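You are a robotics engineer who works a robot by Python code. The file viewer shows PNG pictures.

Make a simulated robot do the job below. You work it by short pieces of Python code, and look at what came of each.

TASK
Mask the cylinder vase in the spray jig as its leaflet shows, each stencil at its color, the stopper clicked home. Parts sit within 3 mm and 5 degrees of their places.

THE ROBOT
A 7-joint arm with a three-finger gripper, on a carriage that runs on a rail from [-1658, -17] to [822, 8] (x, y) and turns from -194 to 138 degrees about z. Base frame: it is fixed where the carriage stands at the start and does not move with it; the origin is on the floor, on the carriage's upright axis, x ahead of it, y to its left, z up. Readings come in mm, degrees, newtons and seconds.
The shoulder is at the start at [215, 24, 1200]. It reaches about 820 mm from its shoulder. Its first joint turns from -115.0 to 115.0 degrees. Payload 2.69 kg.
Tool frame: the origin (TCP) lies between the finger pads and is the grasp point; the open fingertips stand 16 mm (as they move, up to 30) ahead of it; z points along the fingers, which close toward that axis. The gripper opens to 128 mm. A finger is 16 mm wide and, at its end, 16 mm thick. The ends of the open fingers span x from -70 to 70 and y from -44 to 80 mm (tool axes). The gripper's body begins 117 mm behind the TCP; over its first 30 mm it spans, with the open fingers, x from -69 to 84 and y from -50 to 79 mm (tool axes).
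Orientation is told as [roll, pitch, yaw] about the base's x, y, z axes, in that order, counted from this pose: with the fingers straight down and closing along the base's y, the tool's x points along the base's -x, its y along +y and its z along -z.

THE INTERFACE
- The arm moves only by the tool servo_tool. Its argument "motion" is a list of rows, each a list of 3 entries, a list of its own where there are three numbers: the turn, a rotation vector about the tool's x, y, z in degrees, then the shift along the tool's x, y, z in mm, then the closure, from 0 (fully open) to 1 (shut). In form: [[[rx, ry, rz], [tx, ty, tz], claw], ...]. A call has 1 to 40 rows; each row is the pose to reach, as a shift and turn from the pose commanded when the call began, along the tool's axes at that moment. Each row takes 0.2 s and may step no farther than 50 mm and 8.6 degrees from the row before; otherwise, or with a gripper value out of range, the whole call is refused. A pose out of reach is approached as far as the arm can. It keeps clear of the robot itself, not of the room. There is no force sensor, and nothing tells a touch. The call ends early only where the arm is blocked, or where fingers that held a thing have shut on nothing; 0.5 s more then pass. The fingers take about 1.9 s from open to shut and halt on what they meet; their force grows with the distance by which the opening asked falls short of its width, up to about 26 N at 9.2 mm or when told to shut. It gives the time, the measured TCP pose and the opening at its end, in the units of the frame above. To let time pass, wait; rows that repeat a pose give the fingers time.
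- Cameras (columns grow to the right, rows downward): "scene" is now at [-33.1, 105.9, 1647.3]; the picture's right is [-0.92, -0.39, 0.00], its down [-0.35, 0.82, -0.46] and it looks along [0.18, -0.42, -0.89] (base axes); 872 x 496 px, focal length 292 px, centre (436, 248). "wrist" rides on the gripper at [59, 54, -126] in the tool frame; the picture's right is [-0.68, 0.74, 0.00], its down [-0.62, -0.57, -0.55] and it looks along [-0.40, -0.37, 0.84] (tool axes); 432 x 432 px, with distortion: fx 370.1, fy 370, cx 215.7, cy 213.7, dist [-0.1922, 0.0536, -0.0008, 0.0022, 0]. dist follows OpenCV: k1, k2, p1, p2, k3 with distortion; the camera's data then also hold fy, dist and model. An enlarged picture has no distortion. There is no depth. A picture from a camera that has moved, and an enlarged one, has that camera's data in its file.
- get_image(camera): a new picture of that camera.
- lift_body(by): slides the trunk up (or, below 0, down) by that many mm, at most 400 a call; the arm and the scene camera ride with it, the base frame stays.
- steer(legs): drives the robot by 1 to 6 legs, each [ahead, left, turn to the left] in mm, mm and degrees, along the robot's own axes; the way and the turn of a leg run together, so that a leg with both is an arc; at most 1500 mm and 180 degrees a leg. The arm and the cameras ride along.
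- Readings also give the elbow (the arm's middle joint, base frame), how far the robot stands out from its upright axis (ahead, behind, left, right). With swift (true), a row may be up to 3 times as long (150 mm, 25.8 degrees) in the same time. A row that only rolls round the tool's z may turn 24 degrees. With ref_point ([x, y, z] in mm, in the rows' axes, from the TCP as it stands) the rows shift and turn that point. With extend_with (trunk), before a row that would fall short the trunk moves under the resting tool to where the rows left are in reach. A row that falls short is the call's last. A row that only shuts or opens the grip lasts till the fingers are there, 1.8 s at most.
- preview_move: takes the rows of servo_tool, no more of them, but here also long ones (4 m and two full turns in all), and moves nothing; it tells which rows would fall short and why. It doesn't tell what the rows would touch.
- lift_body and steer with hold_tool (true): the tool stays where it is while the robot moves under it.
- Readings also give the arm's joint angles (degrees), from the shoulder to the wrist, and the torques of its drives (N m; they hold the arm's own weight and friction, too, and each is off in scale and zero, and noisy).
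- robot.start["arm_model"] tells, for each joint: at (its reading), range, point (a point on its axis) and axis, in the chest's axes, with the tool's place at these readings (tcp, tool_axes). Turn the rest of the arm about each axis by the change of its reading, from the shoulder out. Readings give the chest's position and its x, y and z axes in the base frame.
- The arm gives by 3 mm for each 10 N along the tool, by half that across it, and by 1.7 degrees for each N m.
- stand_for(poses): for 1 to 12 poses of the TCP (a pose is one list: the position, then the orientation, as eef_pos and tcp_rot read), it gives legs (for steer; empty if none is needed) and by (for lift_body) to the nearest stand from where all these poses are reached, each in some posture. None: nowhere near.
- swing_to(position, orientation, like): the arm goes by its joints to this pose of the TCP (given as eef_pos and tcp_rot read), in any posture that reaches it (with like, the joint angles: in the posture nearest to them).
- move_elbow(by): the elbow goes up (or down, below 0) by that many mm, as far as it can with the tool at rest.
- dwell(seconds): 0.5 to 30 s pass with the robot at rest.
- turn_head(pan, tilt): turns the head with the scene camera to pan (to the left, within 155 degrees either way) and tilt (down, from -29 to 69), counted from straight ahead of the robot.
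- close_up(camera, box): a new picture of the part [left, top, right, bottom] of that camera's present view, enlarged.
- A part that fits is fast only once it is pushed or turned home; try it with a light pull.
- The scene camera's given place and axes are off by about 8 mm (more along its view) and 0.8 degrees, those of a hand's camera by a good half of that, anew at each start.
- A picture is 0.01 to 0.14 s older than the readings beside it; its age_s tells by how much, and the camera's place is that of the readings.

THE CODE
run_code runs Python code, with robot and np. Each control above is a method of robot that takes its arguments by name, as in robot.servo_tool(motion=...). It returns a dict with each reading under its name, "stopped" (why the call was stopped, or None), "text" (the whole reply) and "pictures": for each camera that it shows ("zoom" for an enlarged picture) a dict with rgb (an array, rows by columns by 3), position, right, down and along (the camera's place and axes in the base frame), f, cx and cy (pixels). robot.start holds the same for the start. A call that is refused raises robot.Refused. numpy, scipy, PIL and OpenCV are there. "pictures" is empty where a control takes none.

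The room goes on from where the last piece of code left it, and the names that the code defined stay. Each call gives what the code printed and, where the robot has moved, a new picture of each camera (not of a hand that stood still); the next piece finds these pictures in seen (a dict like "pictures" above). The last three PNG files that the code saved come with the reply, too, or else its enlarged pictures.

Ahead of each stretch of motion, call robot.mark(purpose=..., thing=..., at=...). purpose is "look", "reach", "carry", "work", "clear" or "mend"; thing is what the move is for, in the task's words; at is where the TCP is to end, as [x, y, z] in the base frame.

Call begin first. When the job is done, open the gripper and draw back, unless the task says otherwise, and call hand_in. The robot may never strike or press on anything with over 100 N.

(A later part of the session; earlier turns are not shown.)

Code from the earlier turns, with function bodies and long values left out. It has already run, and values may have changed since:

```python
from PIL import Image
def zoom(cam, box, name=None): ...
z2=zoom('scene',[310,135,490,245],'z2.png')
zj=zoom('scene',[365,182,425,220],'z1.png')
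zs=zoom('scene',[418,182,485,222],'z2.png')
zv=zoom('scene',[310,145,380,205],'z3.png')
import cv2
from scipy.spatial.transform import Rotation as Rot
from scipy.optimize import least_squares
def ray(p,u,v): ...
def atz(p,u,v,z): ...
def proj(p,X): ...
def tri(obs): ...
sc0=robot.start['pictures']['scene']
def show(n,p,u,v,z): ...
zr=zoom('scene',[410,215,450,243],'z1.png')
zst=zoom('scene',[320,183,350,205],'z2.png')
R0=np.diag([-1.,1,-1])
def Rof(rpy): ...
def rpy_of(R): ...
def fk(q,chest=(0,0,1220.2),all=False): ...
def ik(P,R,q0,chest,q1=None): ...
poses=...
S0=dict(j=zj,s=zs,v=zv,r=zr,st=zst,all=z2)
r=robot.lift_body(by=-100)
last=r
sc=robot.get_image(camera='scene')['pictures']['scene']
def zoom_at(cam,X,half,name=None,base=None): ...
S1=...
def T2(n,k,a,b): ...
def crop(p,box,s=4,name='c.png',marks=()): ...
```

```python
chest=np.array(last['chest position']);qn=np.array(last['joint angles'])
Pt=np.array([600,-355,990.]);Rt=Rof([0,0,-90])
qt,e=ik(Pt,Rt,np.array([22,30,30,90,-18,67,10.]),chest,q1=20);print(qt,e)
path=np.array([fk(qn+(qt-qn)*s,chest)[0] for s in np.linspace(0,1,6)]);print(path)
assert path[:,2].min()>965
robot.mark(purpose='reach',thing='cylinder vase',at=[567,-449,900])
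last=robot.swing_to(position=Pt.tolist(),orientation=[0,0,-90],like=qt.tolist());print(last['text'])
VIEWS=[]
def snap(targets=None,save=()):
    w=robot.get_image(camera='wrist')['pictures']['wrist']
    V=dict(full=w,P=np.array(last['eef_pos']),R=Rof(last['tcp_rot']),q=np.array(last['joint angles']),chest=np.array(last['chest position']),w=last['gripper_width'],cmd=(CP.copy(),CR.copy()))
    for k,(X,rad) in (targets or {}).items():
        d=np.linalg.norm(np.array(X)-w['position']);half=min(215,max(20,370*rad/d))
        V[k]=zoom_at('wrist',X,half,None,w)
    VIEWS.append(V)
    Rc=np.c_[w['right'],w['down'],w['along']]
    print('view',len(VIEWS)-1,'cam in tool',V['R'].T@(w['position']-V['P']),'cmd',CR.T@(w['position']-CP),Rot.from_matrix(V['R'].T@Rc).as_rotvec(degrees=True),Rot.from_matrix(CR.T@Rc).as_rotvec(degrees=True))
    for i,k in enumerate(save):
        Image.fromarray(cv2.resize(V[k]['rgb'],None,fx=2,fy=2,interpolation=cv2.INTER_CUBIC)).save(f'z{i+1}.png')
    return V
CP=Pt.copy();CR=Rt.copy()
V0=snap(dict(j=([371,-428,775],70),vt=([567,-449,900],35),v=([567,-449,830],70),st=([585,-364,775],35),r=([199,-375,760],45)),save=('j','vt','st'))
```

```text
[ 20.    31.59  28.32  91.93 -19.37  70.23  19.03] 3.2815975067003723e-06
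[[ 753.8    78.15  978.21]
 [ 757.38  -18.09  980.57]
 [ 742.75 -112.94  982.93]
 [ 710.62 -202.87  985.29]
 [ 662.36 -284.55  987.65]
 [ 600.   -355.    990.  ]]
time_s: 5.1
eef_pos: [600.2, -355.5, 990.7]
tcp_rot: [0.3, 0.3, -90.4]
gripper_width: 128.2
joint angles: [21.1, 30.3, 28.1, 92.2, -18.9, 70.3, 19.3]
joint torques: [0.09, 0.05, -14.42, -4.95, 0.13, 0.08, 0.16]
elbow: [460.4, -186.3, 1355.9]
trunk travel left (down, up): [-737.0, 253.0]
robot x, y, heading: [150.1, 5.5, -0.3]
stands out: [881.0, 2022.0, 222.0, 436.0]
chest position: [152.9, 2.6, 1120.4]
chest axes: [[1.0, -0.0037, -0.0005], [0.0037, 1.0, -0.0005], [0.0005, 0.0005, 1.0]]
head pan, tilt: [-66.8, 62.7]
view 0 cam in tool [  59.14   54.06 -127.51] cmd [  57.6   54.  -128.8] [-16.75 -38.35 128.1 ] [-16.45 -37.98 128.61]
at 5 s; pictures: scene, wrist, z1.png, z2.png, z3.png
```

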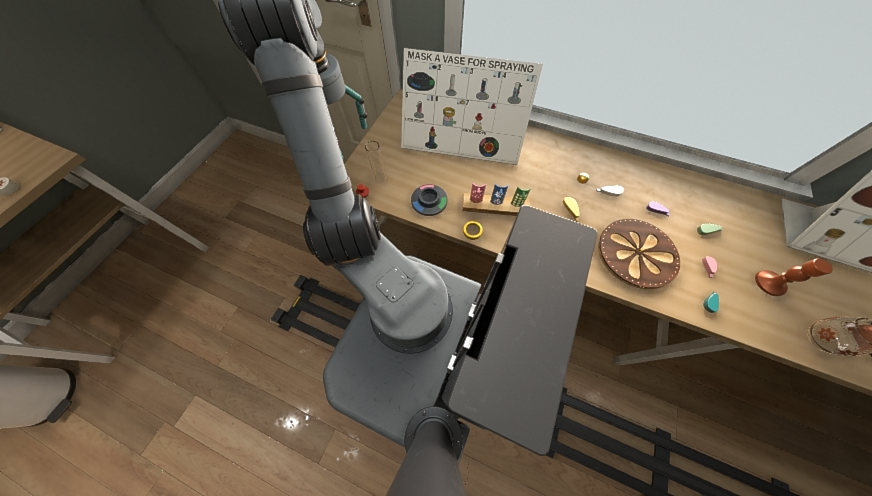

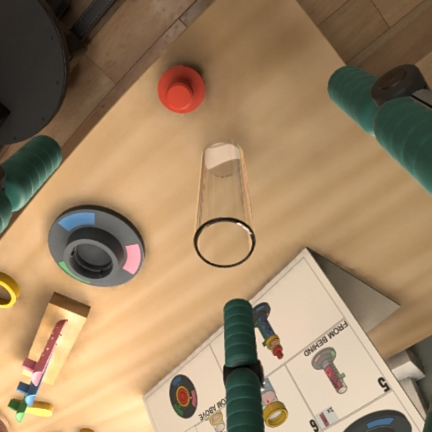

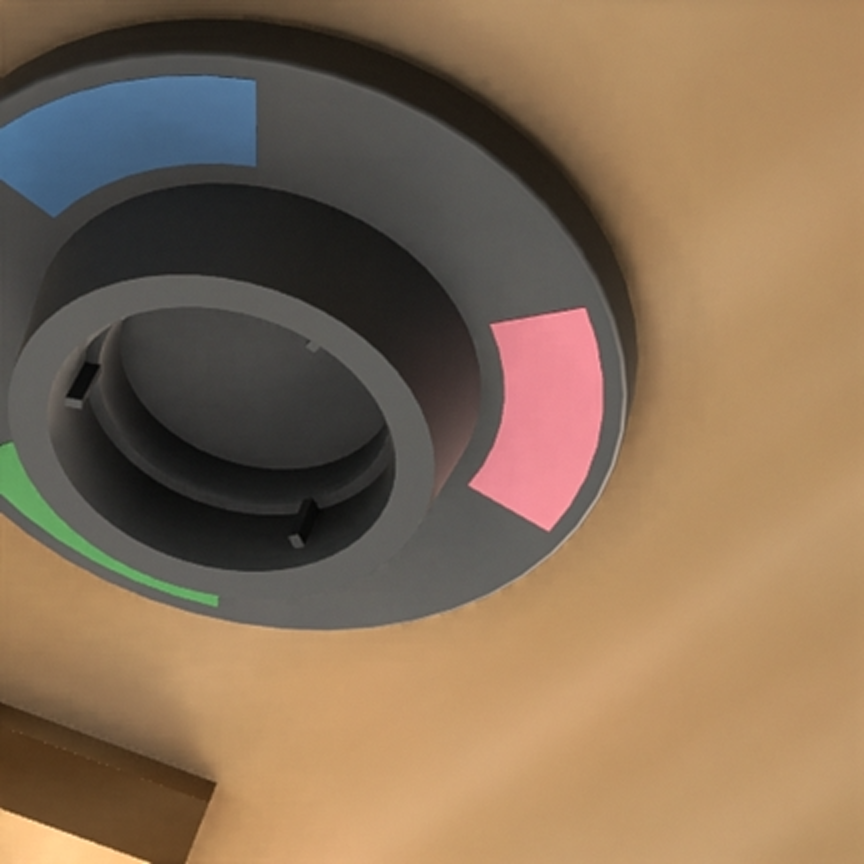

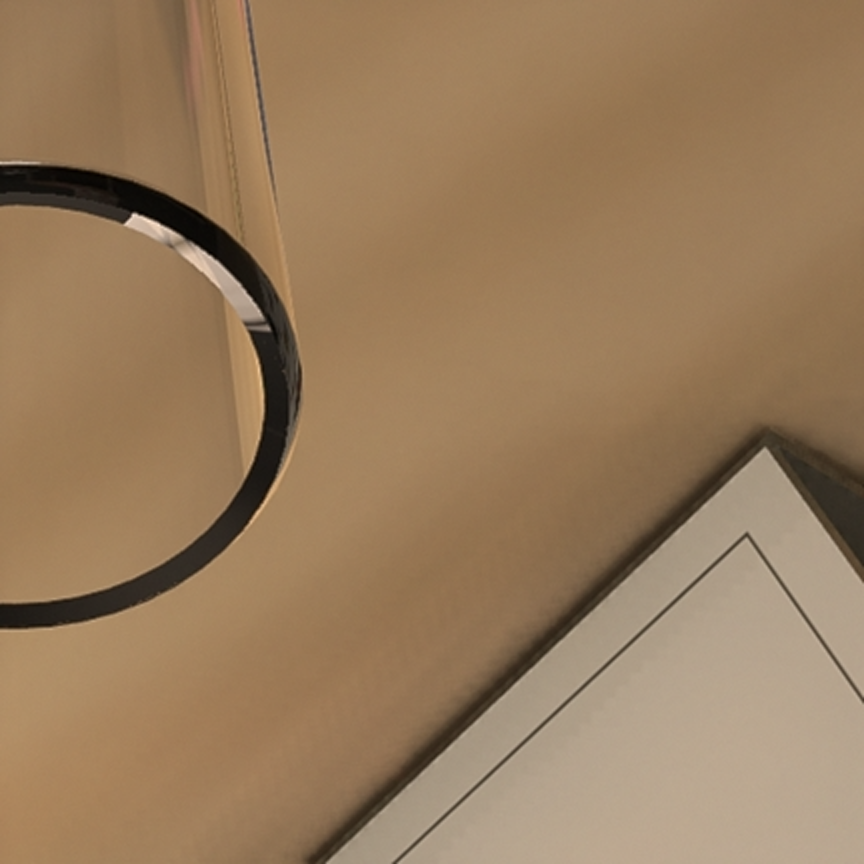

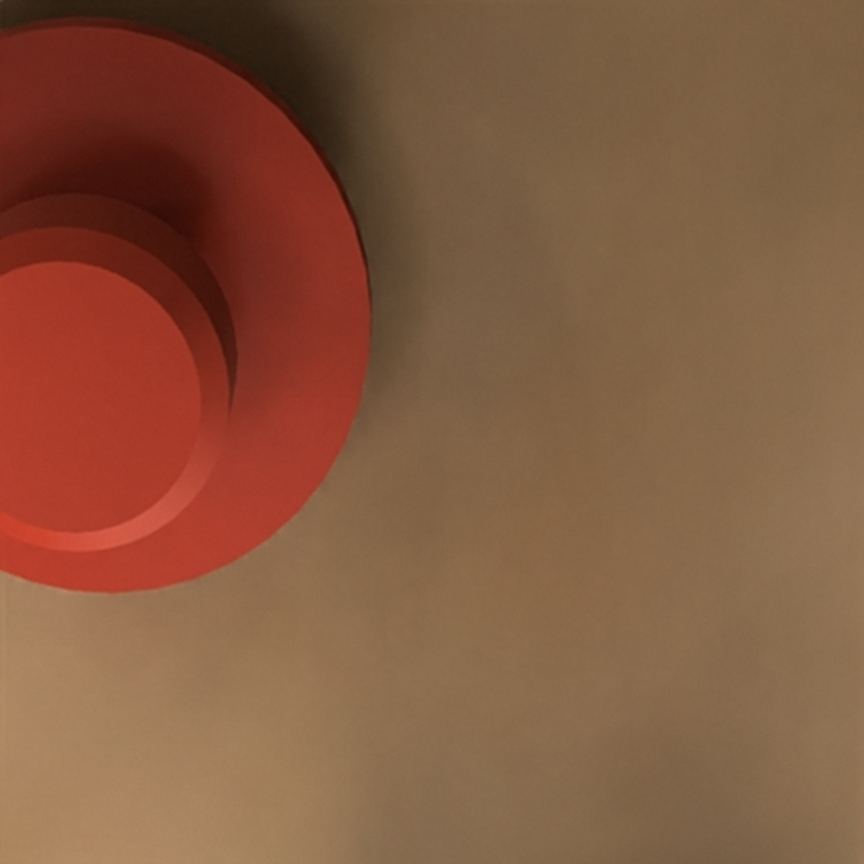

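```python
def zpx(u,v,half,cam='wrist'):
    u=float(np.clip(u,half,432-half));v=float(np.clip(v,half,432-half))
    return zoom(cam,[u-half,v-half,u+half,v+half])
def save2(p,name,s=2): Image.fromarray(cv2.resize(p['rgb'],None,fx=s,fy=s,interpolation=cv2.INTER_CUBIC)).save(name)
V0['j']=zpx(97,246,54);V0['vt']=zpx(225,242,38);V0['v']=zpx(224,205,70);V0['st']=zpx(182,89,36);V0['r']=zpx(30,290,36);V0['s']=zpx(60,360,70);V0['lf']=zpx(340,330,90)
V0['fa']=zpx(358,98,45);V0['fb']=zpx(36,166,40);V0['fc']=zpx(238,332,42)
save2(V0['j'],'z1.png');save2(V0['v'],'z2.png');save2(V0['s'],'z3.png')
w=V0['full']
for z in (740,750,760,770,780,790): print(z,atz(w,97,246,z+12),atz(w,182,89,z+18),atz(w,222,160,z),atz(w,225,242,z+150))
```

```text
740 [ 346.78 -402.63  752.  ] [ 569.1  -339.88  758.  ] [ 540.53 -428.82  740.  ] [ 540.26 -429.46  890.  ]
750 [ 355.16 -399.76  762.  ] [ 571.46 -338.7   768.  ] [ 543.53 -425.35  750.  ] [ 545.23 -423.69  900.  ]
760 [ 363.53 -396.89  772.  ] [ 573.81 -337.52  778.  ] [ 546.52 -421.88  760.  ] [ 550.2  -417.92  910.  ]
770 [ 371.91 -394.03  782.  ] [ 576.16 -336.34  788.  ] [ 549.52 -418.41  770.  ] [ 555.17 -412.15  920.  ]
780 [ 380.28 -391.16  792.  ] [ 578.51 -335.17  798.  ] [ 552.52 -414.94  780.  ] [ 560.15 -406.37  930.  ]
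790 [ 388.66 -388.29  802.  ] [ 580.87 -333.99  808.  ] [ 555.51 -411.47  790.  ] [ 565.12 -400.6   940.  ]
at 5 s; pictures: z1.png, z2.png, z3.png
```

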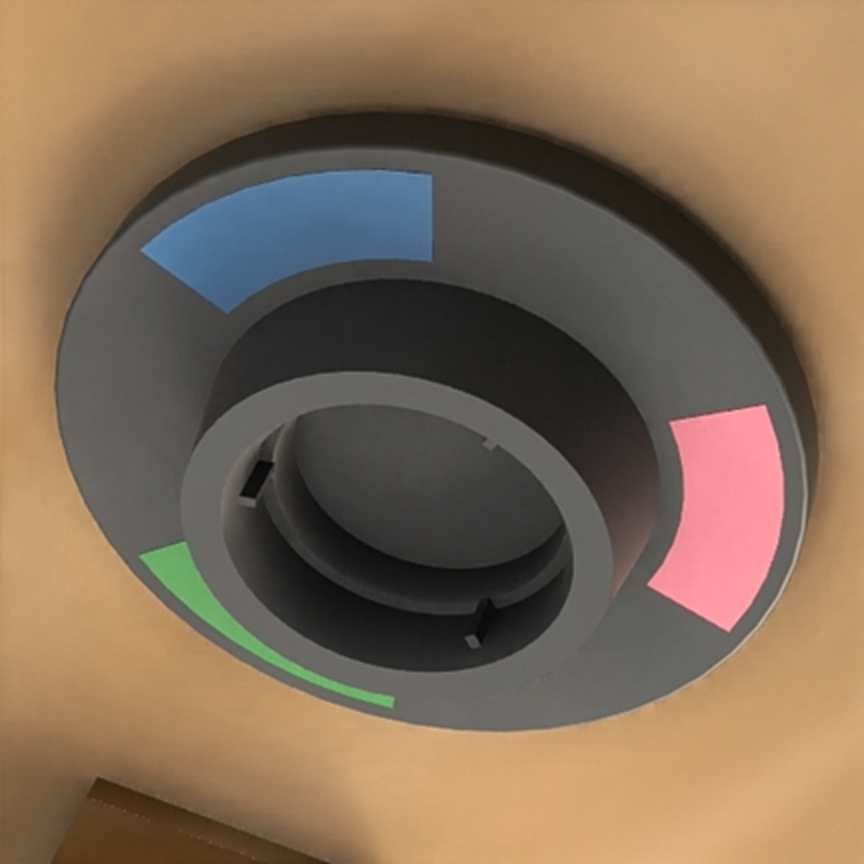

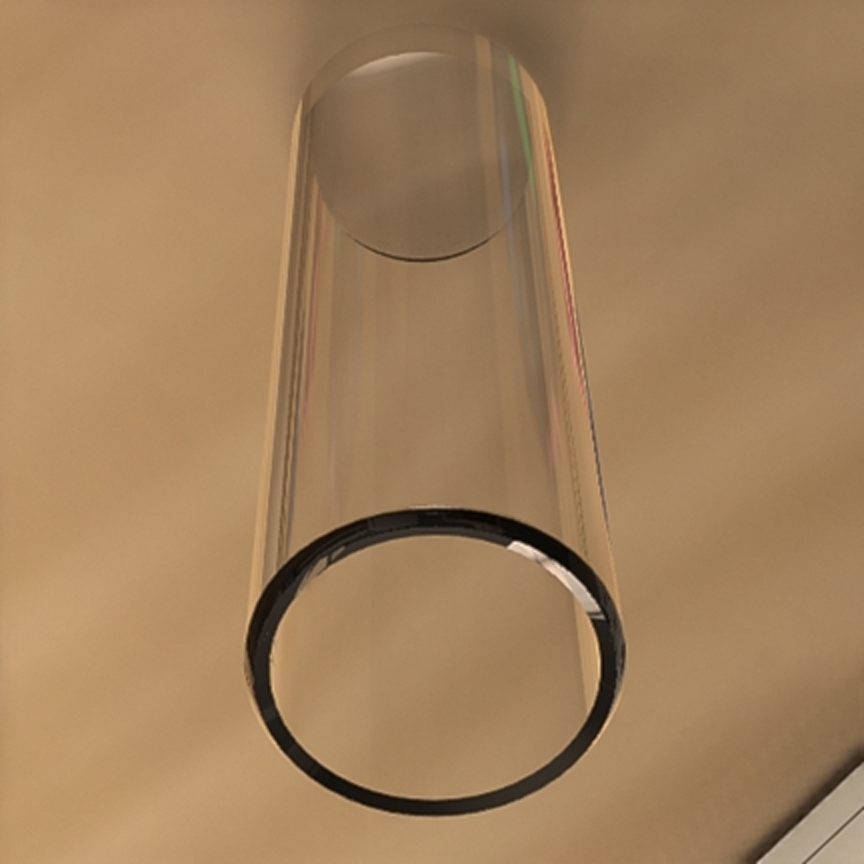

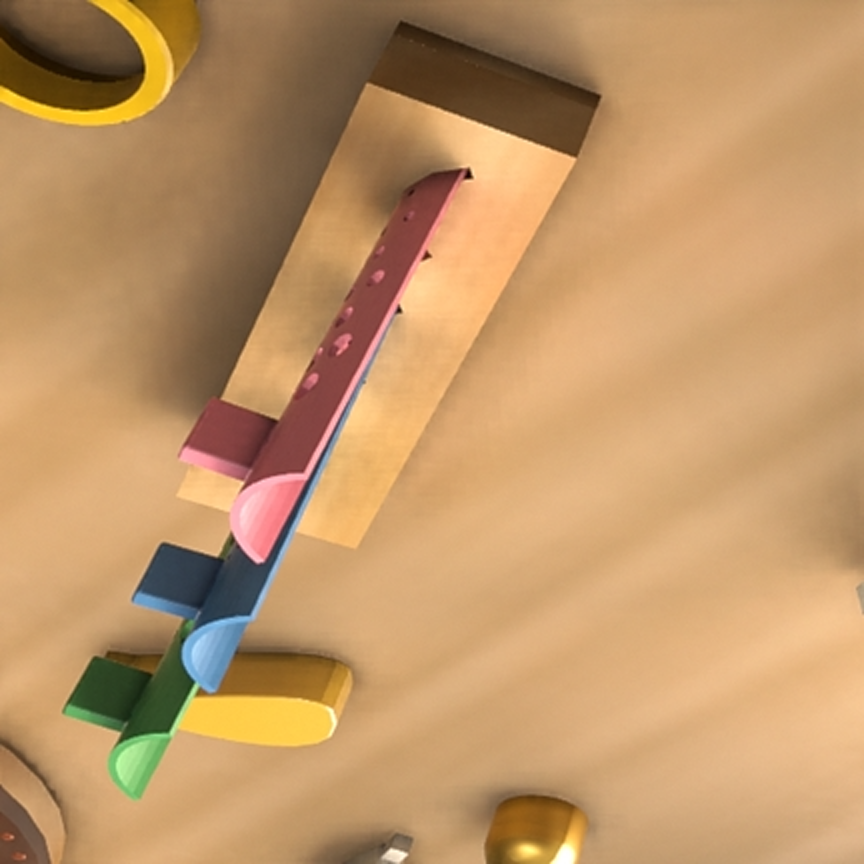

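```python
def camR(p): 
    M=np.c_[p['right'],p['down'],p['along']];U,_,Vt=np.linalg.svd(M);return U@Vt
def withpose(p,o,R):
    q=dict(p);q['position']=np.array(o);q['right'],q['down'],q['along']=R[:,0],R[:,1],R[:,2];return q
w0=robot.start['pictures']['wrist']
print(R0.T@(w0['position']-np.array(robot.start['eef_pos'])),Rot.from_matrix(R0.T@camR(w0)).as_rotvec(degrees=True))
Pf,Rf=fk(V0['q'],np.zeros(3));print('fk',Pf+V0['chest'],rpy_of(Rf))
tc0=np.array([59.3,54.1,-127.3]);Rc0=R0.T@camR(w0)
def circ(c,r,n=72,a0=0,a1=360,Rm=None):
    a=np.radians(np.linspace(a0,a1,n));L=np.c_[r*np.cos(a),r*np.sin(a),0*a]
    if Rm is not None:L=L@Rm.T
    return np.array(c)+L
def draw(p,curves,name,s=2,col=(255,255,0),ret=False):
    im=cv2.resize(p['rgb'],None,fx=s,fy=s,interpolation=cv2.INTER_CUBIC).copy()
    for C in curves:
        uv=(proj(p,C)+PO)*s-0.5
        if len(uv)==1: cv2.circle(im,tuple(np.round(uv[0]).astype(int).tolist()),2,col,-1)
        else: cv2.polylines(im,[np.round(np.clip(uv,-1e4,1e4)*16).astype(np.int32)],False,col,1,cv2.LINE_AA,4)
    if ret: return im
    Image.fromarray(im).save(name)
PO=0.0
FA=dict(fa=90,fb=-30,fc=210)
def finger_curves(o,w,zt,angs=(90,-30,210)):
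    out=[]
    for a in angs:
        c=(w/2+8)*np.array([np.cos(np.radians(a)),np.sin(np.radians(a))])
        out.append(circ([*c,zt],8))
        d=o[:2]-c;ph=np.arctan2(d[1],d[0]);da=np.arccos(min(1,8/np.linalg.norm(d)))
        for sg in (1,-1):
            e=c+8*np.array([np.cos(ph+sg*da),np.sin(ph+sg*da)]);out.append(np.array([[*e,zt],[*e,zt-35]]))
    return out
ims=[draw(withpose(V0[k],tc0,Rc0),finger_curves(tc0,128.2,16,[FA[k]]),None,ret=True) for k in FA]
for i in range(3): Image.fromarray(ims[i]).save(f'z{i+1}.png')
```

```text
[  60.    54.2 -127.5] [-16.85 -38.28 128.1 ]
fk [ 601.08 -353.23  989.97] [  0.27   0.35 -90.35]
at 5 s; pictures: z1.png, z2.png, z3.png
```

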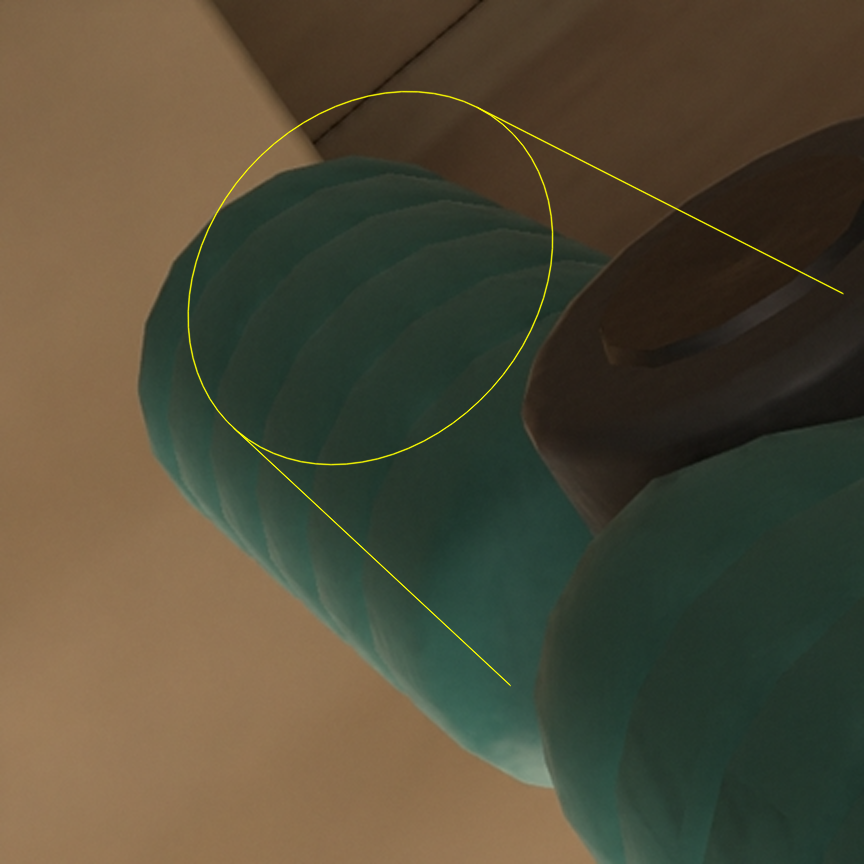

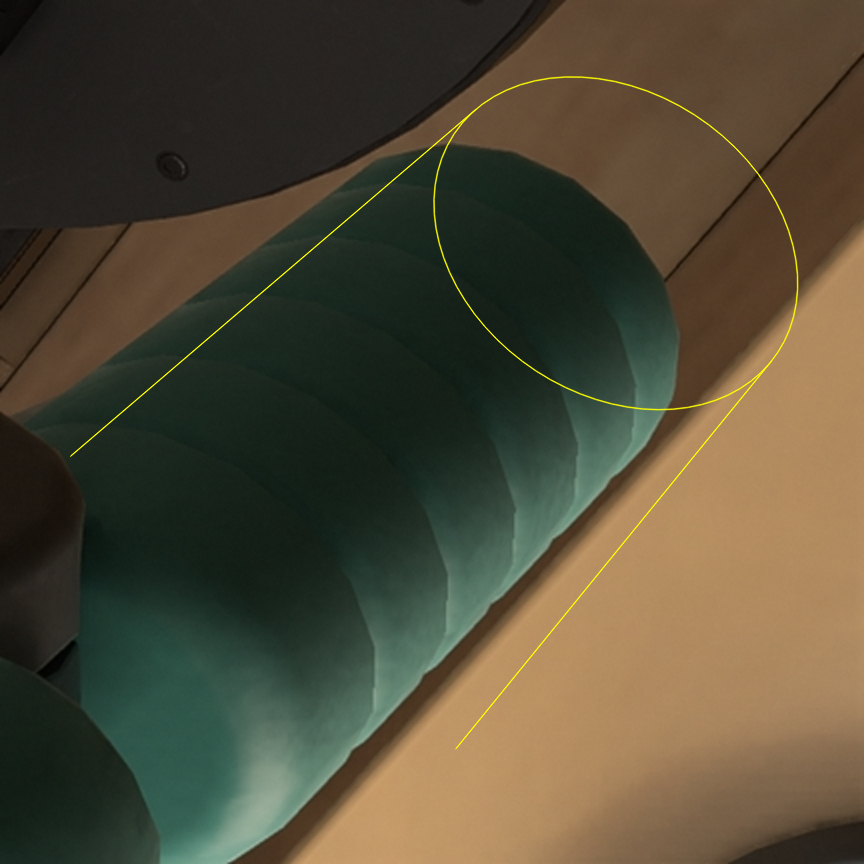

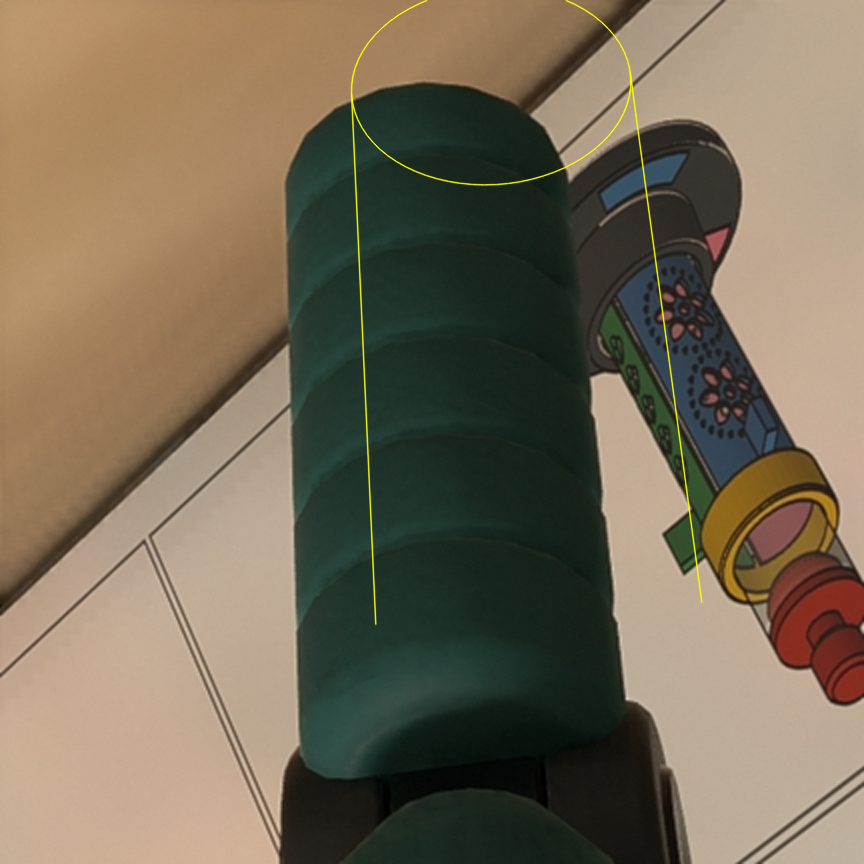

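```python
from scipy.ndimage import map_coordinates, gaussian_filter, gaussian_filter1d
def edge_find(p,uv,nrm,rng=5,feat=None,sign=0,thr=2.0):
    """uv in continuous px coords (corner origin)"""
    im=p['rgb'].astype(float)
    ch=[feat(im)] if feat else [im[...,i] for i in range(3)]
    t=np.arange(-rng-2,rng+2.01,0.25)
    X=uv[:,None,0]+t*nrm[:,None,0]-0.5;Y=uv[:,None,1]+t*nrm[:,None,1]-0.5
    G=[gaussian_filter1d(map_coordinates(gaussian_filter(c,0.7),[Y,X],order=1,mode='nearest'),2.5,axis=1,order=1)*4 for c in ch]
    g=G[0]*sign if sign else np.sqrt(sum(x*x for x in G))
    g=g[:,8:-8];t=t[8:-8];k=g.argmax(1);m=g.max(1)
    H,W=im.shape[:2];out=uv+t[k][:,None]*nrm
    ok=(k>0)&(k<len(t)-1)&(m>thr)&(out[:,0]>3)&(out[:,0]<W-3)&(out[:,1]>3)&(out[:,1]<H-3)
    return out,ok
def line_edge(p,a,b,n=30,**k):
    a=np.array(a,float);b=np.array(b,float);uv=a+np.linspace(0,1,n)[:,None]*(b-a);d=(b-a)/np.linalg.norm(b-a)
    o,ok=edge_find(p,uv,np.tile([-d[1],d[0]],(n,1)),**k);return o[ok]
def dirs(p,uv):
    uv=np.atleast_2d(np.array(uv,float));return np.c_[(uv[:,0]-p['cx'])/p['f'],(uv[:,1]-p['cy'])/p['f'],np.ones(len(uv))]
teal=lambda im: im[...,1]-im[...,0]
FE=[]
for k,ls in dict(fa=[((190,503),(440,725)),((440,177),(590,253))],fb=[((330,193),(60,393)),((630,455),(380,720))],fc=[((287,230),(297,660)),((573,230),(618,660))]).items():
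    for a,b in ls:
        e=line_edge(V0[k],np.array(a)/2,np.array(b)/2,rng=3,feat=teal,thr=1.0);FE.append((FA[k],128.2,dirs(V0[k],e)))
def cyl_res(o,D,c,r):
    d=D[:,:2]/np.linalg.norm(D[:,:2],axis=1)[:,None];v=np.array(c)-o[:2]
    return np.abs(d[:,0]*v[1]-d[:,1]*v[0])-r
def mount(x): return tc0+x[:3], Rot.from_rotvec(np.radians(x[3:6])).as_matrix()@Rc0
def fres(x,rf):
    o,R=mount(x);out=[]
    for a,w,D in FE:
        c=(w/2+8)*np.array([np.cos(np.radians(a)),np.sin(np.radians(a))]);out.append(cyl_res(o,D@R.T,c,rf))
    return out
s=least_squares(lambda x:np.r_[np.concatenate(fres(x,x[6]))/0.15,x[:3]/4,x[3:6]/0.4],np.r_[np.zeros(6),8.])
print(s.x,[ (round(r.mean(),2),round(r.std(),2)) for r in fres(s.x,s.x[6])], np.sqrt(np.diag(np.linalg.inv(s.jac.T@s.jac))))
XM=s.x[:6].copy()
def corr(p,x=None):
    x=XM if x is None else x
    Rt=camR(p)@Rc0.T;Pt=p['position']-Rt@tc0;o,R=mount(x)
    return withpose(p,Pt+Rt@o,Rt@R)
pv=corr(V0['v'])
for z in (745,750,755,760): print(z,atz(pv,421/2,156/2,z+5),atz(pv,435/2,662/2,z+150),np.linalg.norm(atz(pv,245/2,665/2,z+150)-atz(pv,626/2,655/2,z+150)))
```

```text
[-4.71  1.    0.   -1.06  1.36 -0.15  7.9 ] [(np.float64(0.02), np.float64(0.05)), (np.float64(0.04), np.float64(0.01)), (np.float64(0.02), np.float64(0.01)), (np.float64(0.04), np.float64(0.05)), (np.float64(-0.04), np.float64(0.03)), (np.float64(-0.06), np.float64(0.05))] [0.29 0.23 4.   0.11 0.12 0.05 0.01]
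745 [ 553.7  -419.92  750.  ] [ 550.05 -423.75  895.  ] 46.49977281862065
750 [ 555.07 -418.33  755.  ] [ 552.39 -421.03  900.  ] 45.46079047214663
755 [ 556.44 -416.73  760.  ] [ 554.74 -418.32  905.  ] 44.42180812567255
760 [ 557.82 -415.13  765.  ] [ 557.08 -415.6   910.  ] 43.38282577919856
at 5 s; pictures: none, as the robot has not moved
```

```python
def line_cyl(o,D,c,ax,r):
    n=np.cross(D,ax);n/=np.linalg.norm(n,axis=1)[:,None];return np.abs(n@(np.array(c)-o))-r
def fres(x,rf,tilt,dr=0):
    o,R=mount(x);out=[]
    for a,w,D in FE:
        u=np.array([np.cos(np.radians(a)),np.sin(np.radians(a)),0]);c=(w/2+8+dr)*u+[0,0,16 if w>120 else 28]
        out.append(line_cyl(o,D@R.T,c,np.array([0,0,1.])-np.radians(tilt)*u,rf))
    return out
s=least_squares(lambda x:np.r_[np.concatenate(fres(x,x[6],x[7],x[8]))/0.15,x[:3]/4,x[3:6]/0.4,x[8]/0.5],np.r_[np.zeros(6),8.,0,0])
print(s.x,[ (round(float(r.mean()),2),round(float(r.std()),2)) for r in fres(s.x,*s.x[6:])], np.sqrt(np.diag(np.linalg.inv(s.jac.T@s.jac))))
XM=s.x[:6].copy()
pv=corr(V0['v'])
for z in (745,750,755,760): print(z,atz(pv,421/2,156/2,z+5),atz(pv,435/2,662/2,z+150),np.linalg.norm(atz(pv,245/2,665/2,z+150)-atz(pv,626/2,655/2,z+150)))
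o,R=mount(XM)
ims=[draw(withpose(V0[k],o,R),finger_curves(o,128.2,16,[FA[k]]),None,s=1,ret=True) for k in FA]
Image.fromarray(np.hstack(ims)).save('z1.png')
zg=zoom('scene',[320,70,400,150],'z2.png')
```

```text
[-1.71  4.15  0.16  0.21  0.16 -0.14  7.96  1.76 -0.08] [(0.01, 0.02), (0.04, 0.02), (0.01, 0.02), (0.03, 0.03), (-0.03, 0.02), (-0.06, 0.05)] [0.76 0.75 4.   0.26 0.26 0.05 0.06 0.34 0.5 ]
745 [ 547.3  -426.22  750.  ] [ 545.87 -428.18  895.  ] 47.5263966051093
750 [ 548.81 -424.5   755.  ] [ 548.38 -425.29  900.  ] 46.46386018378796
755 [ 550.31 -422.77  760.  ] [ 550.89 -422.41  905.  ] 45.401323762466404
760 [ 551.81 -421.05  765.  ] [ 553.4  -419.52  910.  ] 44.33878734114507
at 5 s; pictures: z1.png, z2.png
```

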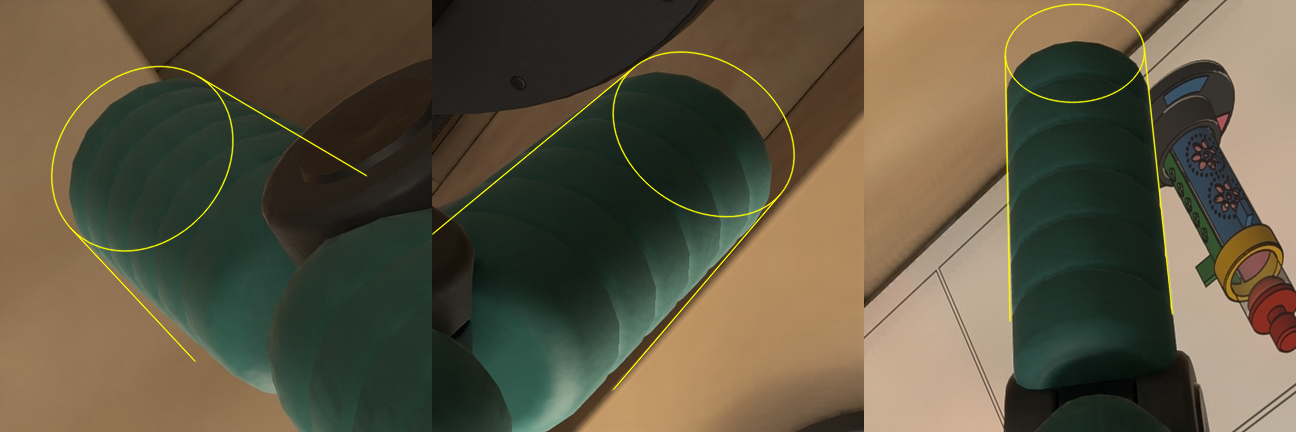

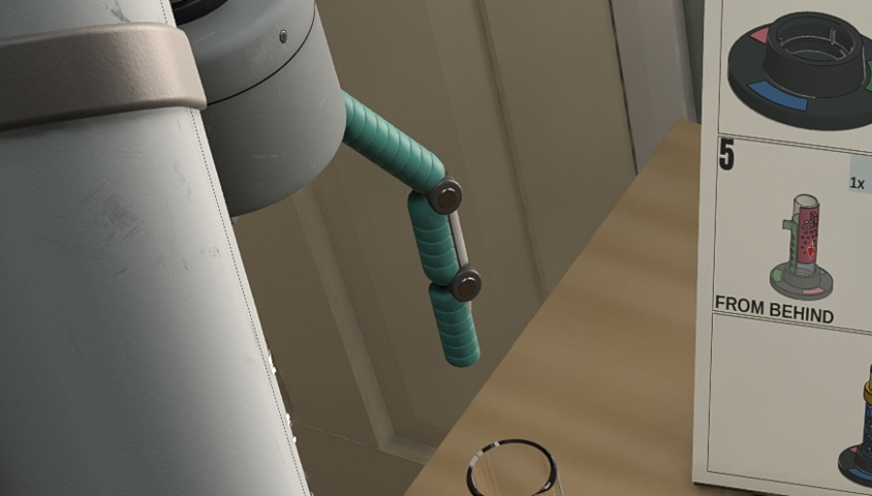

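```python
from scipy.spatial.transform import Slerp
CW=0.0
def claw(w): return float(np.clip(1-w/128.,0,1))
def plan(wps,step=35,astep=8.0,blend=0.0,nmin=2):
    """wps: list of (P,R,closure); returns absolute rows"""
    Ps=np.array([CP]+[np.array(w[0],float) for w in wps]);Rs=Rot.from_matrix([CR]+[w[1] for w in wps]);Cs=np.array([CW]+[w[2] for w in wps])
    L=[max(np.linalg.norm(Ps[i+1]-Ps[i])/(wps[i][3] if len(wps[i])>3 else step),np.degrees((Rs[i].inv()*Rs[i+1]).magnitude())/astep,0.05) for i in range(len(wps))]
    S=np.r_[0,np.cumsum(L)];tot=S[-1]
    n=max(nmin,int(np.ceil(tot+1.0)))
    v=np.ones(n);v[0]=v[-1]=0.5
    s=np.cumsum(v)/v.sum()*tot;s[-1]=tot
    sl=Slerp(S,Rs);rows=[]
    for x in s:
        b=min(blend,x,tot-x);xs=np.clip(x+np.linspace(-b,b,9),0,tot)
        P=np.array([np.interp(xs,S,Ps[:,k]).mean() for k in range(3)])
        rows.append((P,sl(xs).mean().as_matrix(),float(np.interp(x,S,Cs))))
    return rows
def rel(rows): return [[Rot.from_matrix(CR.T@R).as_rotvec(degrees=True).tolist(),(CR.T@(P-CP)).tolist(),c] for P,R,c in rows]
LOG=[]
def run(rows):
    global CP,CR,CW,last
    assert len(rows)<=40,len(rows)
    last=robot.servo_tool(motion=rel(rows))
    CP,CR,CW=rows[-1][0].copy(),rows[-1][1].copy(),rows[-1][2]
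    LOG.append((CP.copy(),CR.copy(),{k:v for k,v in last.items() if k!='pictures'}))
    print('rows',len(rows),'stopped',last['stopped'],'t',last['time_s'],'| cmd',CP,rpy_of(CR),'| meas',last['eef_pos'],last['tcp_rot'],'w',last['gripper_width']);print('  q',last['joint angles'],'tau',last['joint torques'],'chest',last['chest position'])
    if last['stopped']: print(last['text'])
    return last
def go(wps,**k): return run(plan(wps,**k))
def grip(c,n=1): return run([(CP,CR,c)]*n)
def Y(y): return Rof([0,0,y])
def snap(targets=None,save=()):
    w=robot.get_image(camera='wrist')['pictures']['wrist'];wc=corr(w)
    V=dict(full=w,P=np.array(last['eef_pos']),R=Rof(last['tcp_rot']),q=np.array(last['joint angles']),chest=np.array(last['chest position']),w=last['gripper_width'],cmd=(CP.copy(),CR.copy()))
    for k,(X,rad) in (targets or {}).items():
        d=np.linalg.norm(np.array(X)-w['position']);half=min(215,max(30,370*rad/d))
        V[k]=zoom_at('wrist',X,half,None,wc)
    VIEWS.append(V)
    Rt=camR(w)@Rc0.T;V['Rt']=Rt;V['Pt']=w['position']-Rt@tc0
    print('view',len(VIEWS)-1,'tool from cam',V['Pt'],rpy_of(Rt))
    for i,k in enumerate(save): save2(V[k],f'z{i+1}.png')
    return V
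robot.mark(purpose='reach',thing='cylinder vase',at=[549,-424,895])
go([([549,-424,950],Y(-90),claw(72))],step=30)
V1=snap(dict(j=([360,-402,775],72),v=([549,-424,870],50),vt=([549,-424,902],30),s=([160,-460,830],90)),save=('j','v','s'))
```

```text
rows 5 stopped None t 6.4 | cmd [ 549. -424.  950.] [  0.   0. -90.] | meas [549.5, -424.7, 950.9] [0.1, 0.1, -90.0] w 71.8
  q [28.1, 32.3, 34.9, 90.1, -17.2, 64.4, 11.8] tau [-0.04, 0.61, -15.42, -4.5, 0.18, 0.18, 0.11] chest [152.5, 2.1, 1120.4]
view 1 tool from cam [ 551.13 -425.09  950.45] [  0.27   0.19 -89.88]
at 6 s; pictures: scene, wrist, z1.png, z2.png, z3.png
```

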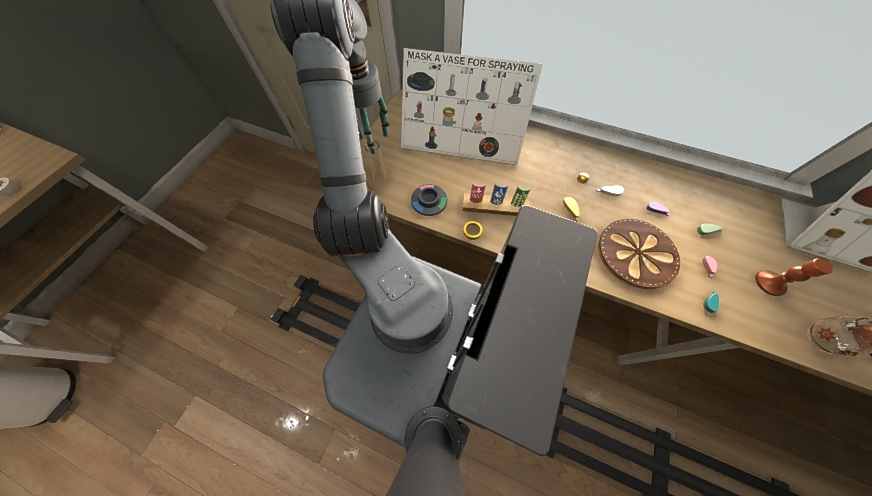

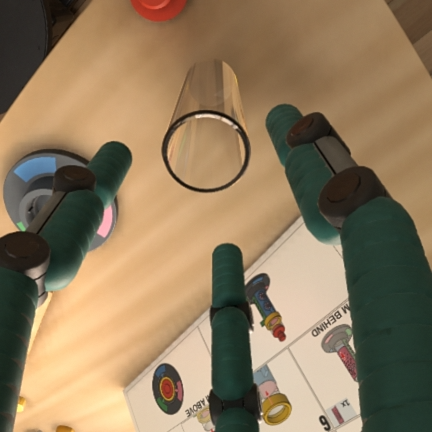

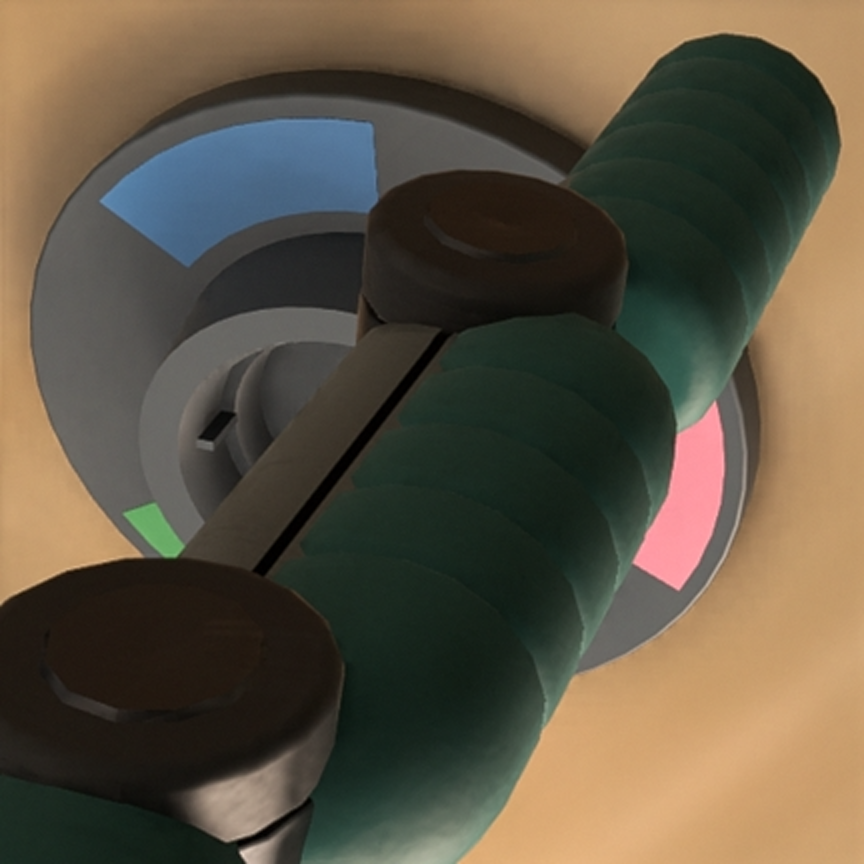

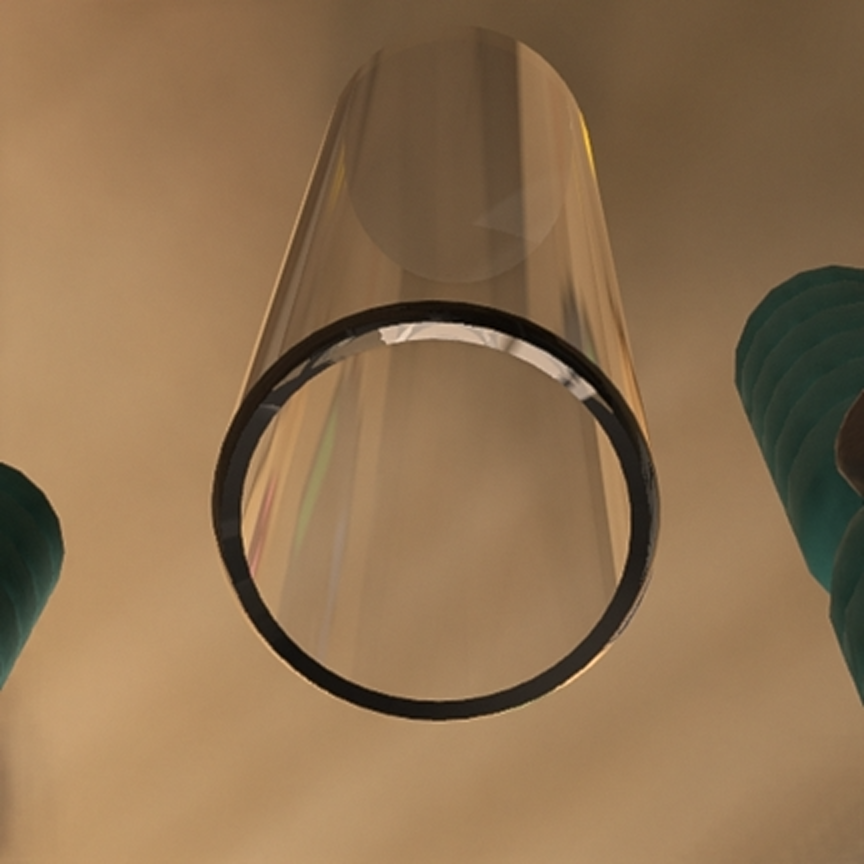

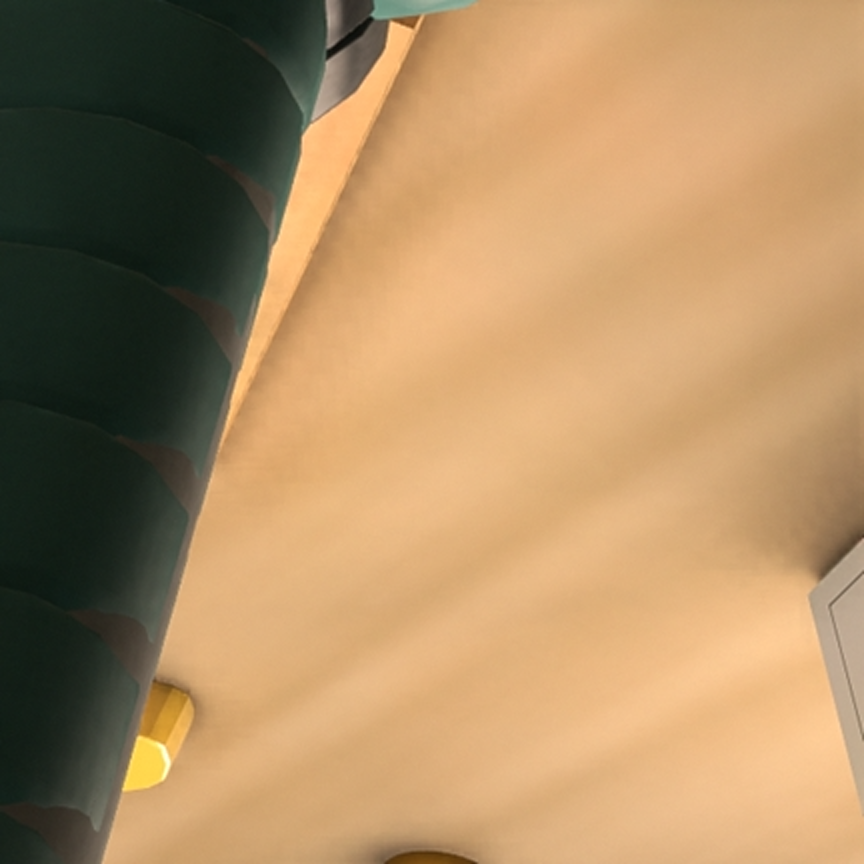

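```python
PAR={};PRI={};OBS={}
def setp(n,v,sig=None):
    PAR[n]=np.atleast_1d(np.array(v,float));PRI[n]=(PAR[n].copy(),np.broadcast_to(np.array(50. if sig is None else sig,float),PAR[n].shape).copy())
setp('xm',np.zeros(6),[3,3,4,.35,.35,.35]);PAR['xm']=XM.copy()
setp('fing',[8,1.76,0],[.2,1,.5])
SC={'S0':(sc0['position'],camR(sc0)),'S1':(sc['position'],camR(sc))}
setp('xs',np.zeros(6),[8,8,12,.8,.8,.8]);setp('dS0',np.zeros(6),[1.5,1.5,1,.1,.1,.2]);setp('dS1',np.zeros(6),[1,1,1,.1,.1,.1])
def regview(i):
    V=VIEWS[i];w=V['full'];V['Rt']=camR(w)@Rc0.T;V['Pt']=w['position']-V['Rt']@tc0
    V['P0']=(V['P']+V['Pt'])/2;V['R0']=Rot.from_matrix([V['R'],V['Rt']]).mean().as_matrix()
    if f'd{i}' not in PAR: setp(f'd{i}',np.zeros(6),[.6,.6,.5,.1,.1,.1])
def rv(x): return cv2.Rodrigues(np.radians(np.array(x,float)))[0]
def tool(i,P=None):
    P=P or PAR;V=VIEWS[i];d=P[f'd{i}'];return V['P0']+d[:3],rv(d[3:])@V['R0']
def campose(i,P=None):
    P=P or PAR
    if i=='T': x=P['xm'];return tc0+x[:3],rv(x[3:])@Rc0
    if isinstance(i,str):
        o,R=SC[i];x=P['xs'];d=P['d'+i];return o+R@x[:3]+d[:3],rv(d[3:])@R@rv(x[3:])
    p,R=tool(i,P);o,Rc=campose('T',P);return p+R@o,R@Rc
def pic(i,p): return withpose(p,*campose(i))
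def addobs(name,i,D,fn,sig=0.1,neff=6):
    if len(D): OBS[name]=(i,D,fn,sig*np.sqrt(max(1,len(D)/neff)))
def solve(free=None,only=None,verbose=True,loss='soft_l1'):
    names=list(free or PAR);idx=np.r_[0,np.cumsum([len(PAR[n]) for n in names])]
    obs={k:v for k,v in OBS.items() if only is None or only(k,v)}
    def un(x):
        P=dict(PAR)
        for j,n in enumerate(names):P[n]=x[idx[j]:idx[j+1]]
        return P
    def res(x,d=False):
        P=un(x);C={};out={}
        for k,(i,D,fn,sg) in obs.items():
            if i not in C:C[i]=campose(i,P)
            o,R=C[i];r=np.ravel(fn(o,D@R.T,P))
            if d: out[k]=r
            else:
                c=0.4;out[k]=np.sign(r)*c*np.sqrt(2*(np.sqrt(1+(r/c)**2)-1))/sg
        if d:return out
        return np.concatenate(list(out.values())+[(P[n]-PRI[n][0])/PRI[n][1] for n in names])
    s=least_squares(res,np.concatenate([PAR[n] for n in names]),x_scale='jac',max_nfev=25,diff_step=None)
    PAR.update(un(s.x));sd=np.sqrt(np.diag(np.linalg.pinv(s.jac.T@s.jac)))
    global SD;SD={n:sd[idx[j]:idx[j+1]] for j,n in enumerate(names)}
    if verbose: print('cost',round(s.cost,1),{k:round(float(np.sqrt(np.mean(r**2))),2) for k,r in res(s.x,True).items() if verbose==2 or np.sqrt(np.mean(r**2))>0.2})
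def pp(*ns):
    for n in ns: print(' ',n,PAR[n],'+-',SD.get(n))
def hcirc(get):
    def fn(o,D,P):
        c,r=get(P);X=o+D*((c[2]-o[2])/D[:,2])[:,None];return np.hypot(X[:,0]-c[0],X[:,1]-c[1])-r
    return fn
def ptsres(get):
    def fn(o,D,P):
        X=np.atleast_2d(get(P))-o;d=D/np.linalg.norm(D,axis=1)[:,None];return X-d*(X*d).sum(1)[:,None]
    return fn
def curve_edges(i,p,C,**k):
    uv=proj(pic(i,p),C);t=np.gradient(uv,axis=0);t/=np.linalg.norm(t,axis=1)[:,None]
    e,ok=edge_find(p,uv,np.c_[-t[:,1],t[:,0]],**k);return e[ok]
def obs_circle(name,i,p,get,arcs=((0,360),),sig=0.1,**k):
    c,r=get(PAR);e=np.vstack([curve_edges(i,p,circ(c,r,max(5,int((b-a)/6)),a,b),**k) for a,b in arcs])
    addobs(name,i,dirs(p,e),hcirc(get),sig);return e
regview(0);regview(1)
def fing_fn(a,w,zt,key='fing'):
    u=np.array([np.cos(np.radians(a)),np.sin(np.radians(a)),0])
    def fn(o,D,P):
        rf=P['fing'][0];tilt,dr=P[key][-2:]
        return line_cyl(o,D,(w/2+8+dr)*u+[0,0,zt],np.array([0,0,1.])-np.radians(tilt)*u,rf)
    return fn
for n,(a,w,D) in enumerate(FE): addobs(f'f0_{n}','T',D,fing_fn(a,w,16),0.05,2)
setp('vase',[549,-424,902]);setp('vr',[22.7,20.3])
rimo=lambda P:(P['vase'],P['vr'][0])
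addobs('rim0',0,dirs(V0['v'],np.array([(245,665),(626,655),(437,816),(433,507)])/2),hcirc(rimo))
addobs('rim1',1,dirs(V1['v'],np.array([(211,515),(661,510),(437,721),(436,301)])/2),hcirc(rimo))
solve(free=['vase','vr']);pp('vase','vr')
for i,V in ((0,V0),(1,V1)): obs_circle(f'rim{i}',i,V['vt'],rimo,rng=4)
obs_circle('rimS0','S0',S0['v'],rimo,rng=1) if 0 else None
# jig patch corners: jig=[x,y,ztop_of_disc,angle of blue]; jp=[rin,rout,halfangle]
setp('jig',[360,-402,765,60]);setp('jp',[41,56,25])
def jcorn(lst):
    def get(P):
        x,y,z,a=P['jig'];ri,ro,h=P['jp']
        return np.array([[x+(ro if o else ri)*np.cos(np.radians(a+120*k+s*h)),y+(ro if o else ri)*np.sin(np.radians(a+120*k+s*h)),z] for k,s,o in lst])
    return get
def obs_j(name,i,p,d,s=1,sig=0.15): addobs(name,i,dirs(p,np.array(list(d.values()))/s),ptsres(jcorn(list(d))),sig,99)
obs_j('jS0','S0',S0['j'],{(2,1,1):(298,126),(2,-1,1):(469,102),(1,1,1):(601,239),(1,-1,1):(532,377),(0,1,1):(306,411),(0,-1,1):(205,297),(0,-1,0):(261,286),(0,1,0):(333,368),(1,-1,0):(496,343),(1,1,0):(544,243)},sig=.3)
obs_j('jS1','S1',S1['j'],{(2,1,1):(341,156),(2,-1,1):(485,135),(1,1,1):(607,251),(1,-1,1):(557,368),(0,1,1):(367,397),(0,-1,1):(271,301),(0,-1,0):(319,292),(0,1,0):(386,360),(1,-1,0):(524,339),(1,1,0):(559,255)},sig=.3)
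obs_j('j0',0,V0['j'],{(0,1,1):(140,250),(0,1,0):(228,314),(0,-1,1):(432,175),(0,-1,0):(433,262),(2,1,1):(766,405),(2,1,0):(669,421),(2,-1,1):(729,632),(2,-1,0):(647,585),(1,-1,1):(139,554),(1,1,1):(393,709)},2)
obs_j('j1',1,V1['j'],{(0,1,1):(100,202),(0,1,0):(188,267),(0,-1,1):(373,123),(2,-1,1):(682,591),(1,-1,1):(122,513)},2)
addobs('rimS0','S0',dirs(S0['v'],[(388.5,85)]),ptsres(lambda P:P['vase']),.5);addobs('rimS1','S1',dirs(S1['v'],[(448.5,86)]),ptsres(lambda P:P['vase']),.5)
vside=lambda o,D,P: line_cyl(o,D,P['vase'],np.array([0,0,1.]),P['vr'][0])
for i,V,ls in ((0,V0,[((293,135),(253,560)),((551,120),(614,550))]),(1,V1,[((333,110),(236,400)),((587,120),(645,400))])):
    for n,(a,b) in enumerate(ls): addobs(f'vs{i}{n}',i,dirs(V['v'],line_edge(V['v'],np.array(a)/2,np.array(b)/2,rng=1.5,thr=1)),vside,0.2,2)
solve(verbose=2);pp('xm','xs','vase','vr','jig','jp','d0','d1','fing')
draw(pic(1,V1['v']),[circ(PAR['vase'],PAR['vr'][0]),circ(PAR['vase']-[0,0,150],PAR['vr'][0])],'z1.png')
V1['fa']=zpx(292,135,40);V1['fb']=zpx(105,172,40);V1['fc']=zpx(228,275,40);V1['lf']=zpx(230,350,82)
```

```text
cost 33.1 {'rim0': 0.27}
  vase [ 555.6  -417.37  914.94] +- [0.14 0.15 0.34]
  vr [21.7 20.3] +- [ 0.05 50.  ]
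cost 47.8 {'f0_0': 0.02, 'f0_1': 0.04, 'f0_2': 0.01, 'f0_3': 0.05, 'f0_4': 0.04, 'f0_5': 0.08, 'rim0': 0.26, 'rim1': 0.11, 'jS0': 0.17, 'jS1': 0.15, 'j0': 0.07, 'j1': 0.13, 'rimS0': 0.12, 'rimS1': 0.07, 'vs00': 0.14, 'vs01': 0.11, 'vs10': 0.11, 'vs11': 0.05}
  xm [-2.71  3.34  0.53 -0.14  0.57 -0.13] +- [0.43 0.44 3.76 0.09 0.09 0.07]
  xs [ 2.59  1.08 -5.59 -0.84 -0.51 -0.28] +- [4.11 4.24 6.26 0.21 0.21 0.14]
  vase [ 555.14 -417.83  911.14] +- [0.78 0.82 4.06]
  vr [21.9 20.3] +- [ 0.16 50.  ]
  jig [ 364.59 -398.9   775.69   63.58] +- [1.92 0.8  4.49 0.11]
  jp [39.85 55.84 26.1 ] +- [0.28 0.38 0.05]
  d0 [-0.11 -0.21 -0.39  0.05  0.06  0.08] +- [0.46 0.48 0.4  0.08 0.07 0.08]
  d1 [ 0.12  0.2   0.38  0.02 -0.06 -0.09] +- [0.46 0.49 0.4  0.07 0.07 0.08]
  fing [ 7.95  1.31 -0.01] +- [0.05 0.18 0.48]
at 6 s; pictures: z1.png
```

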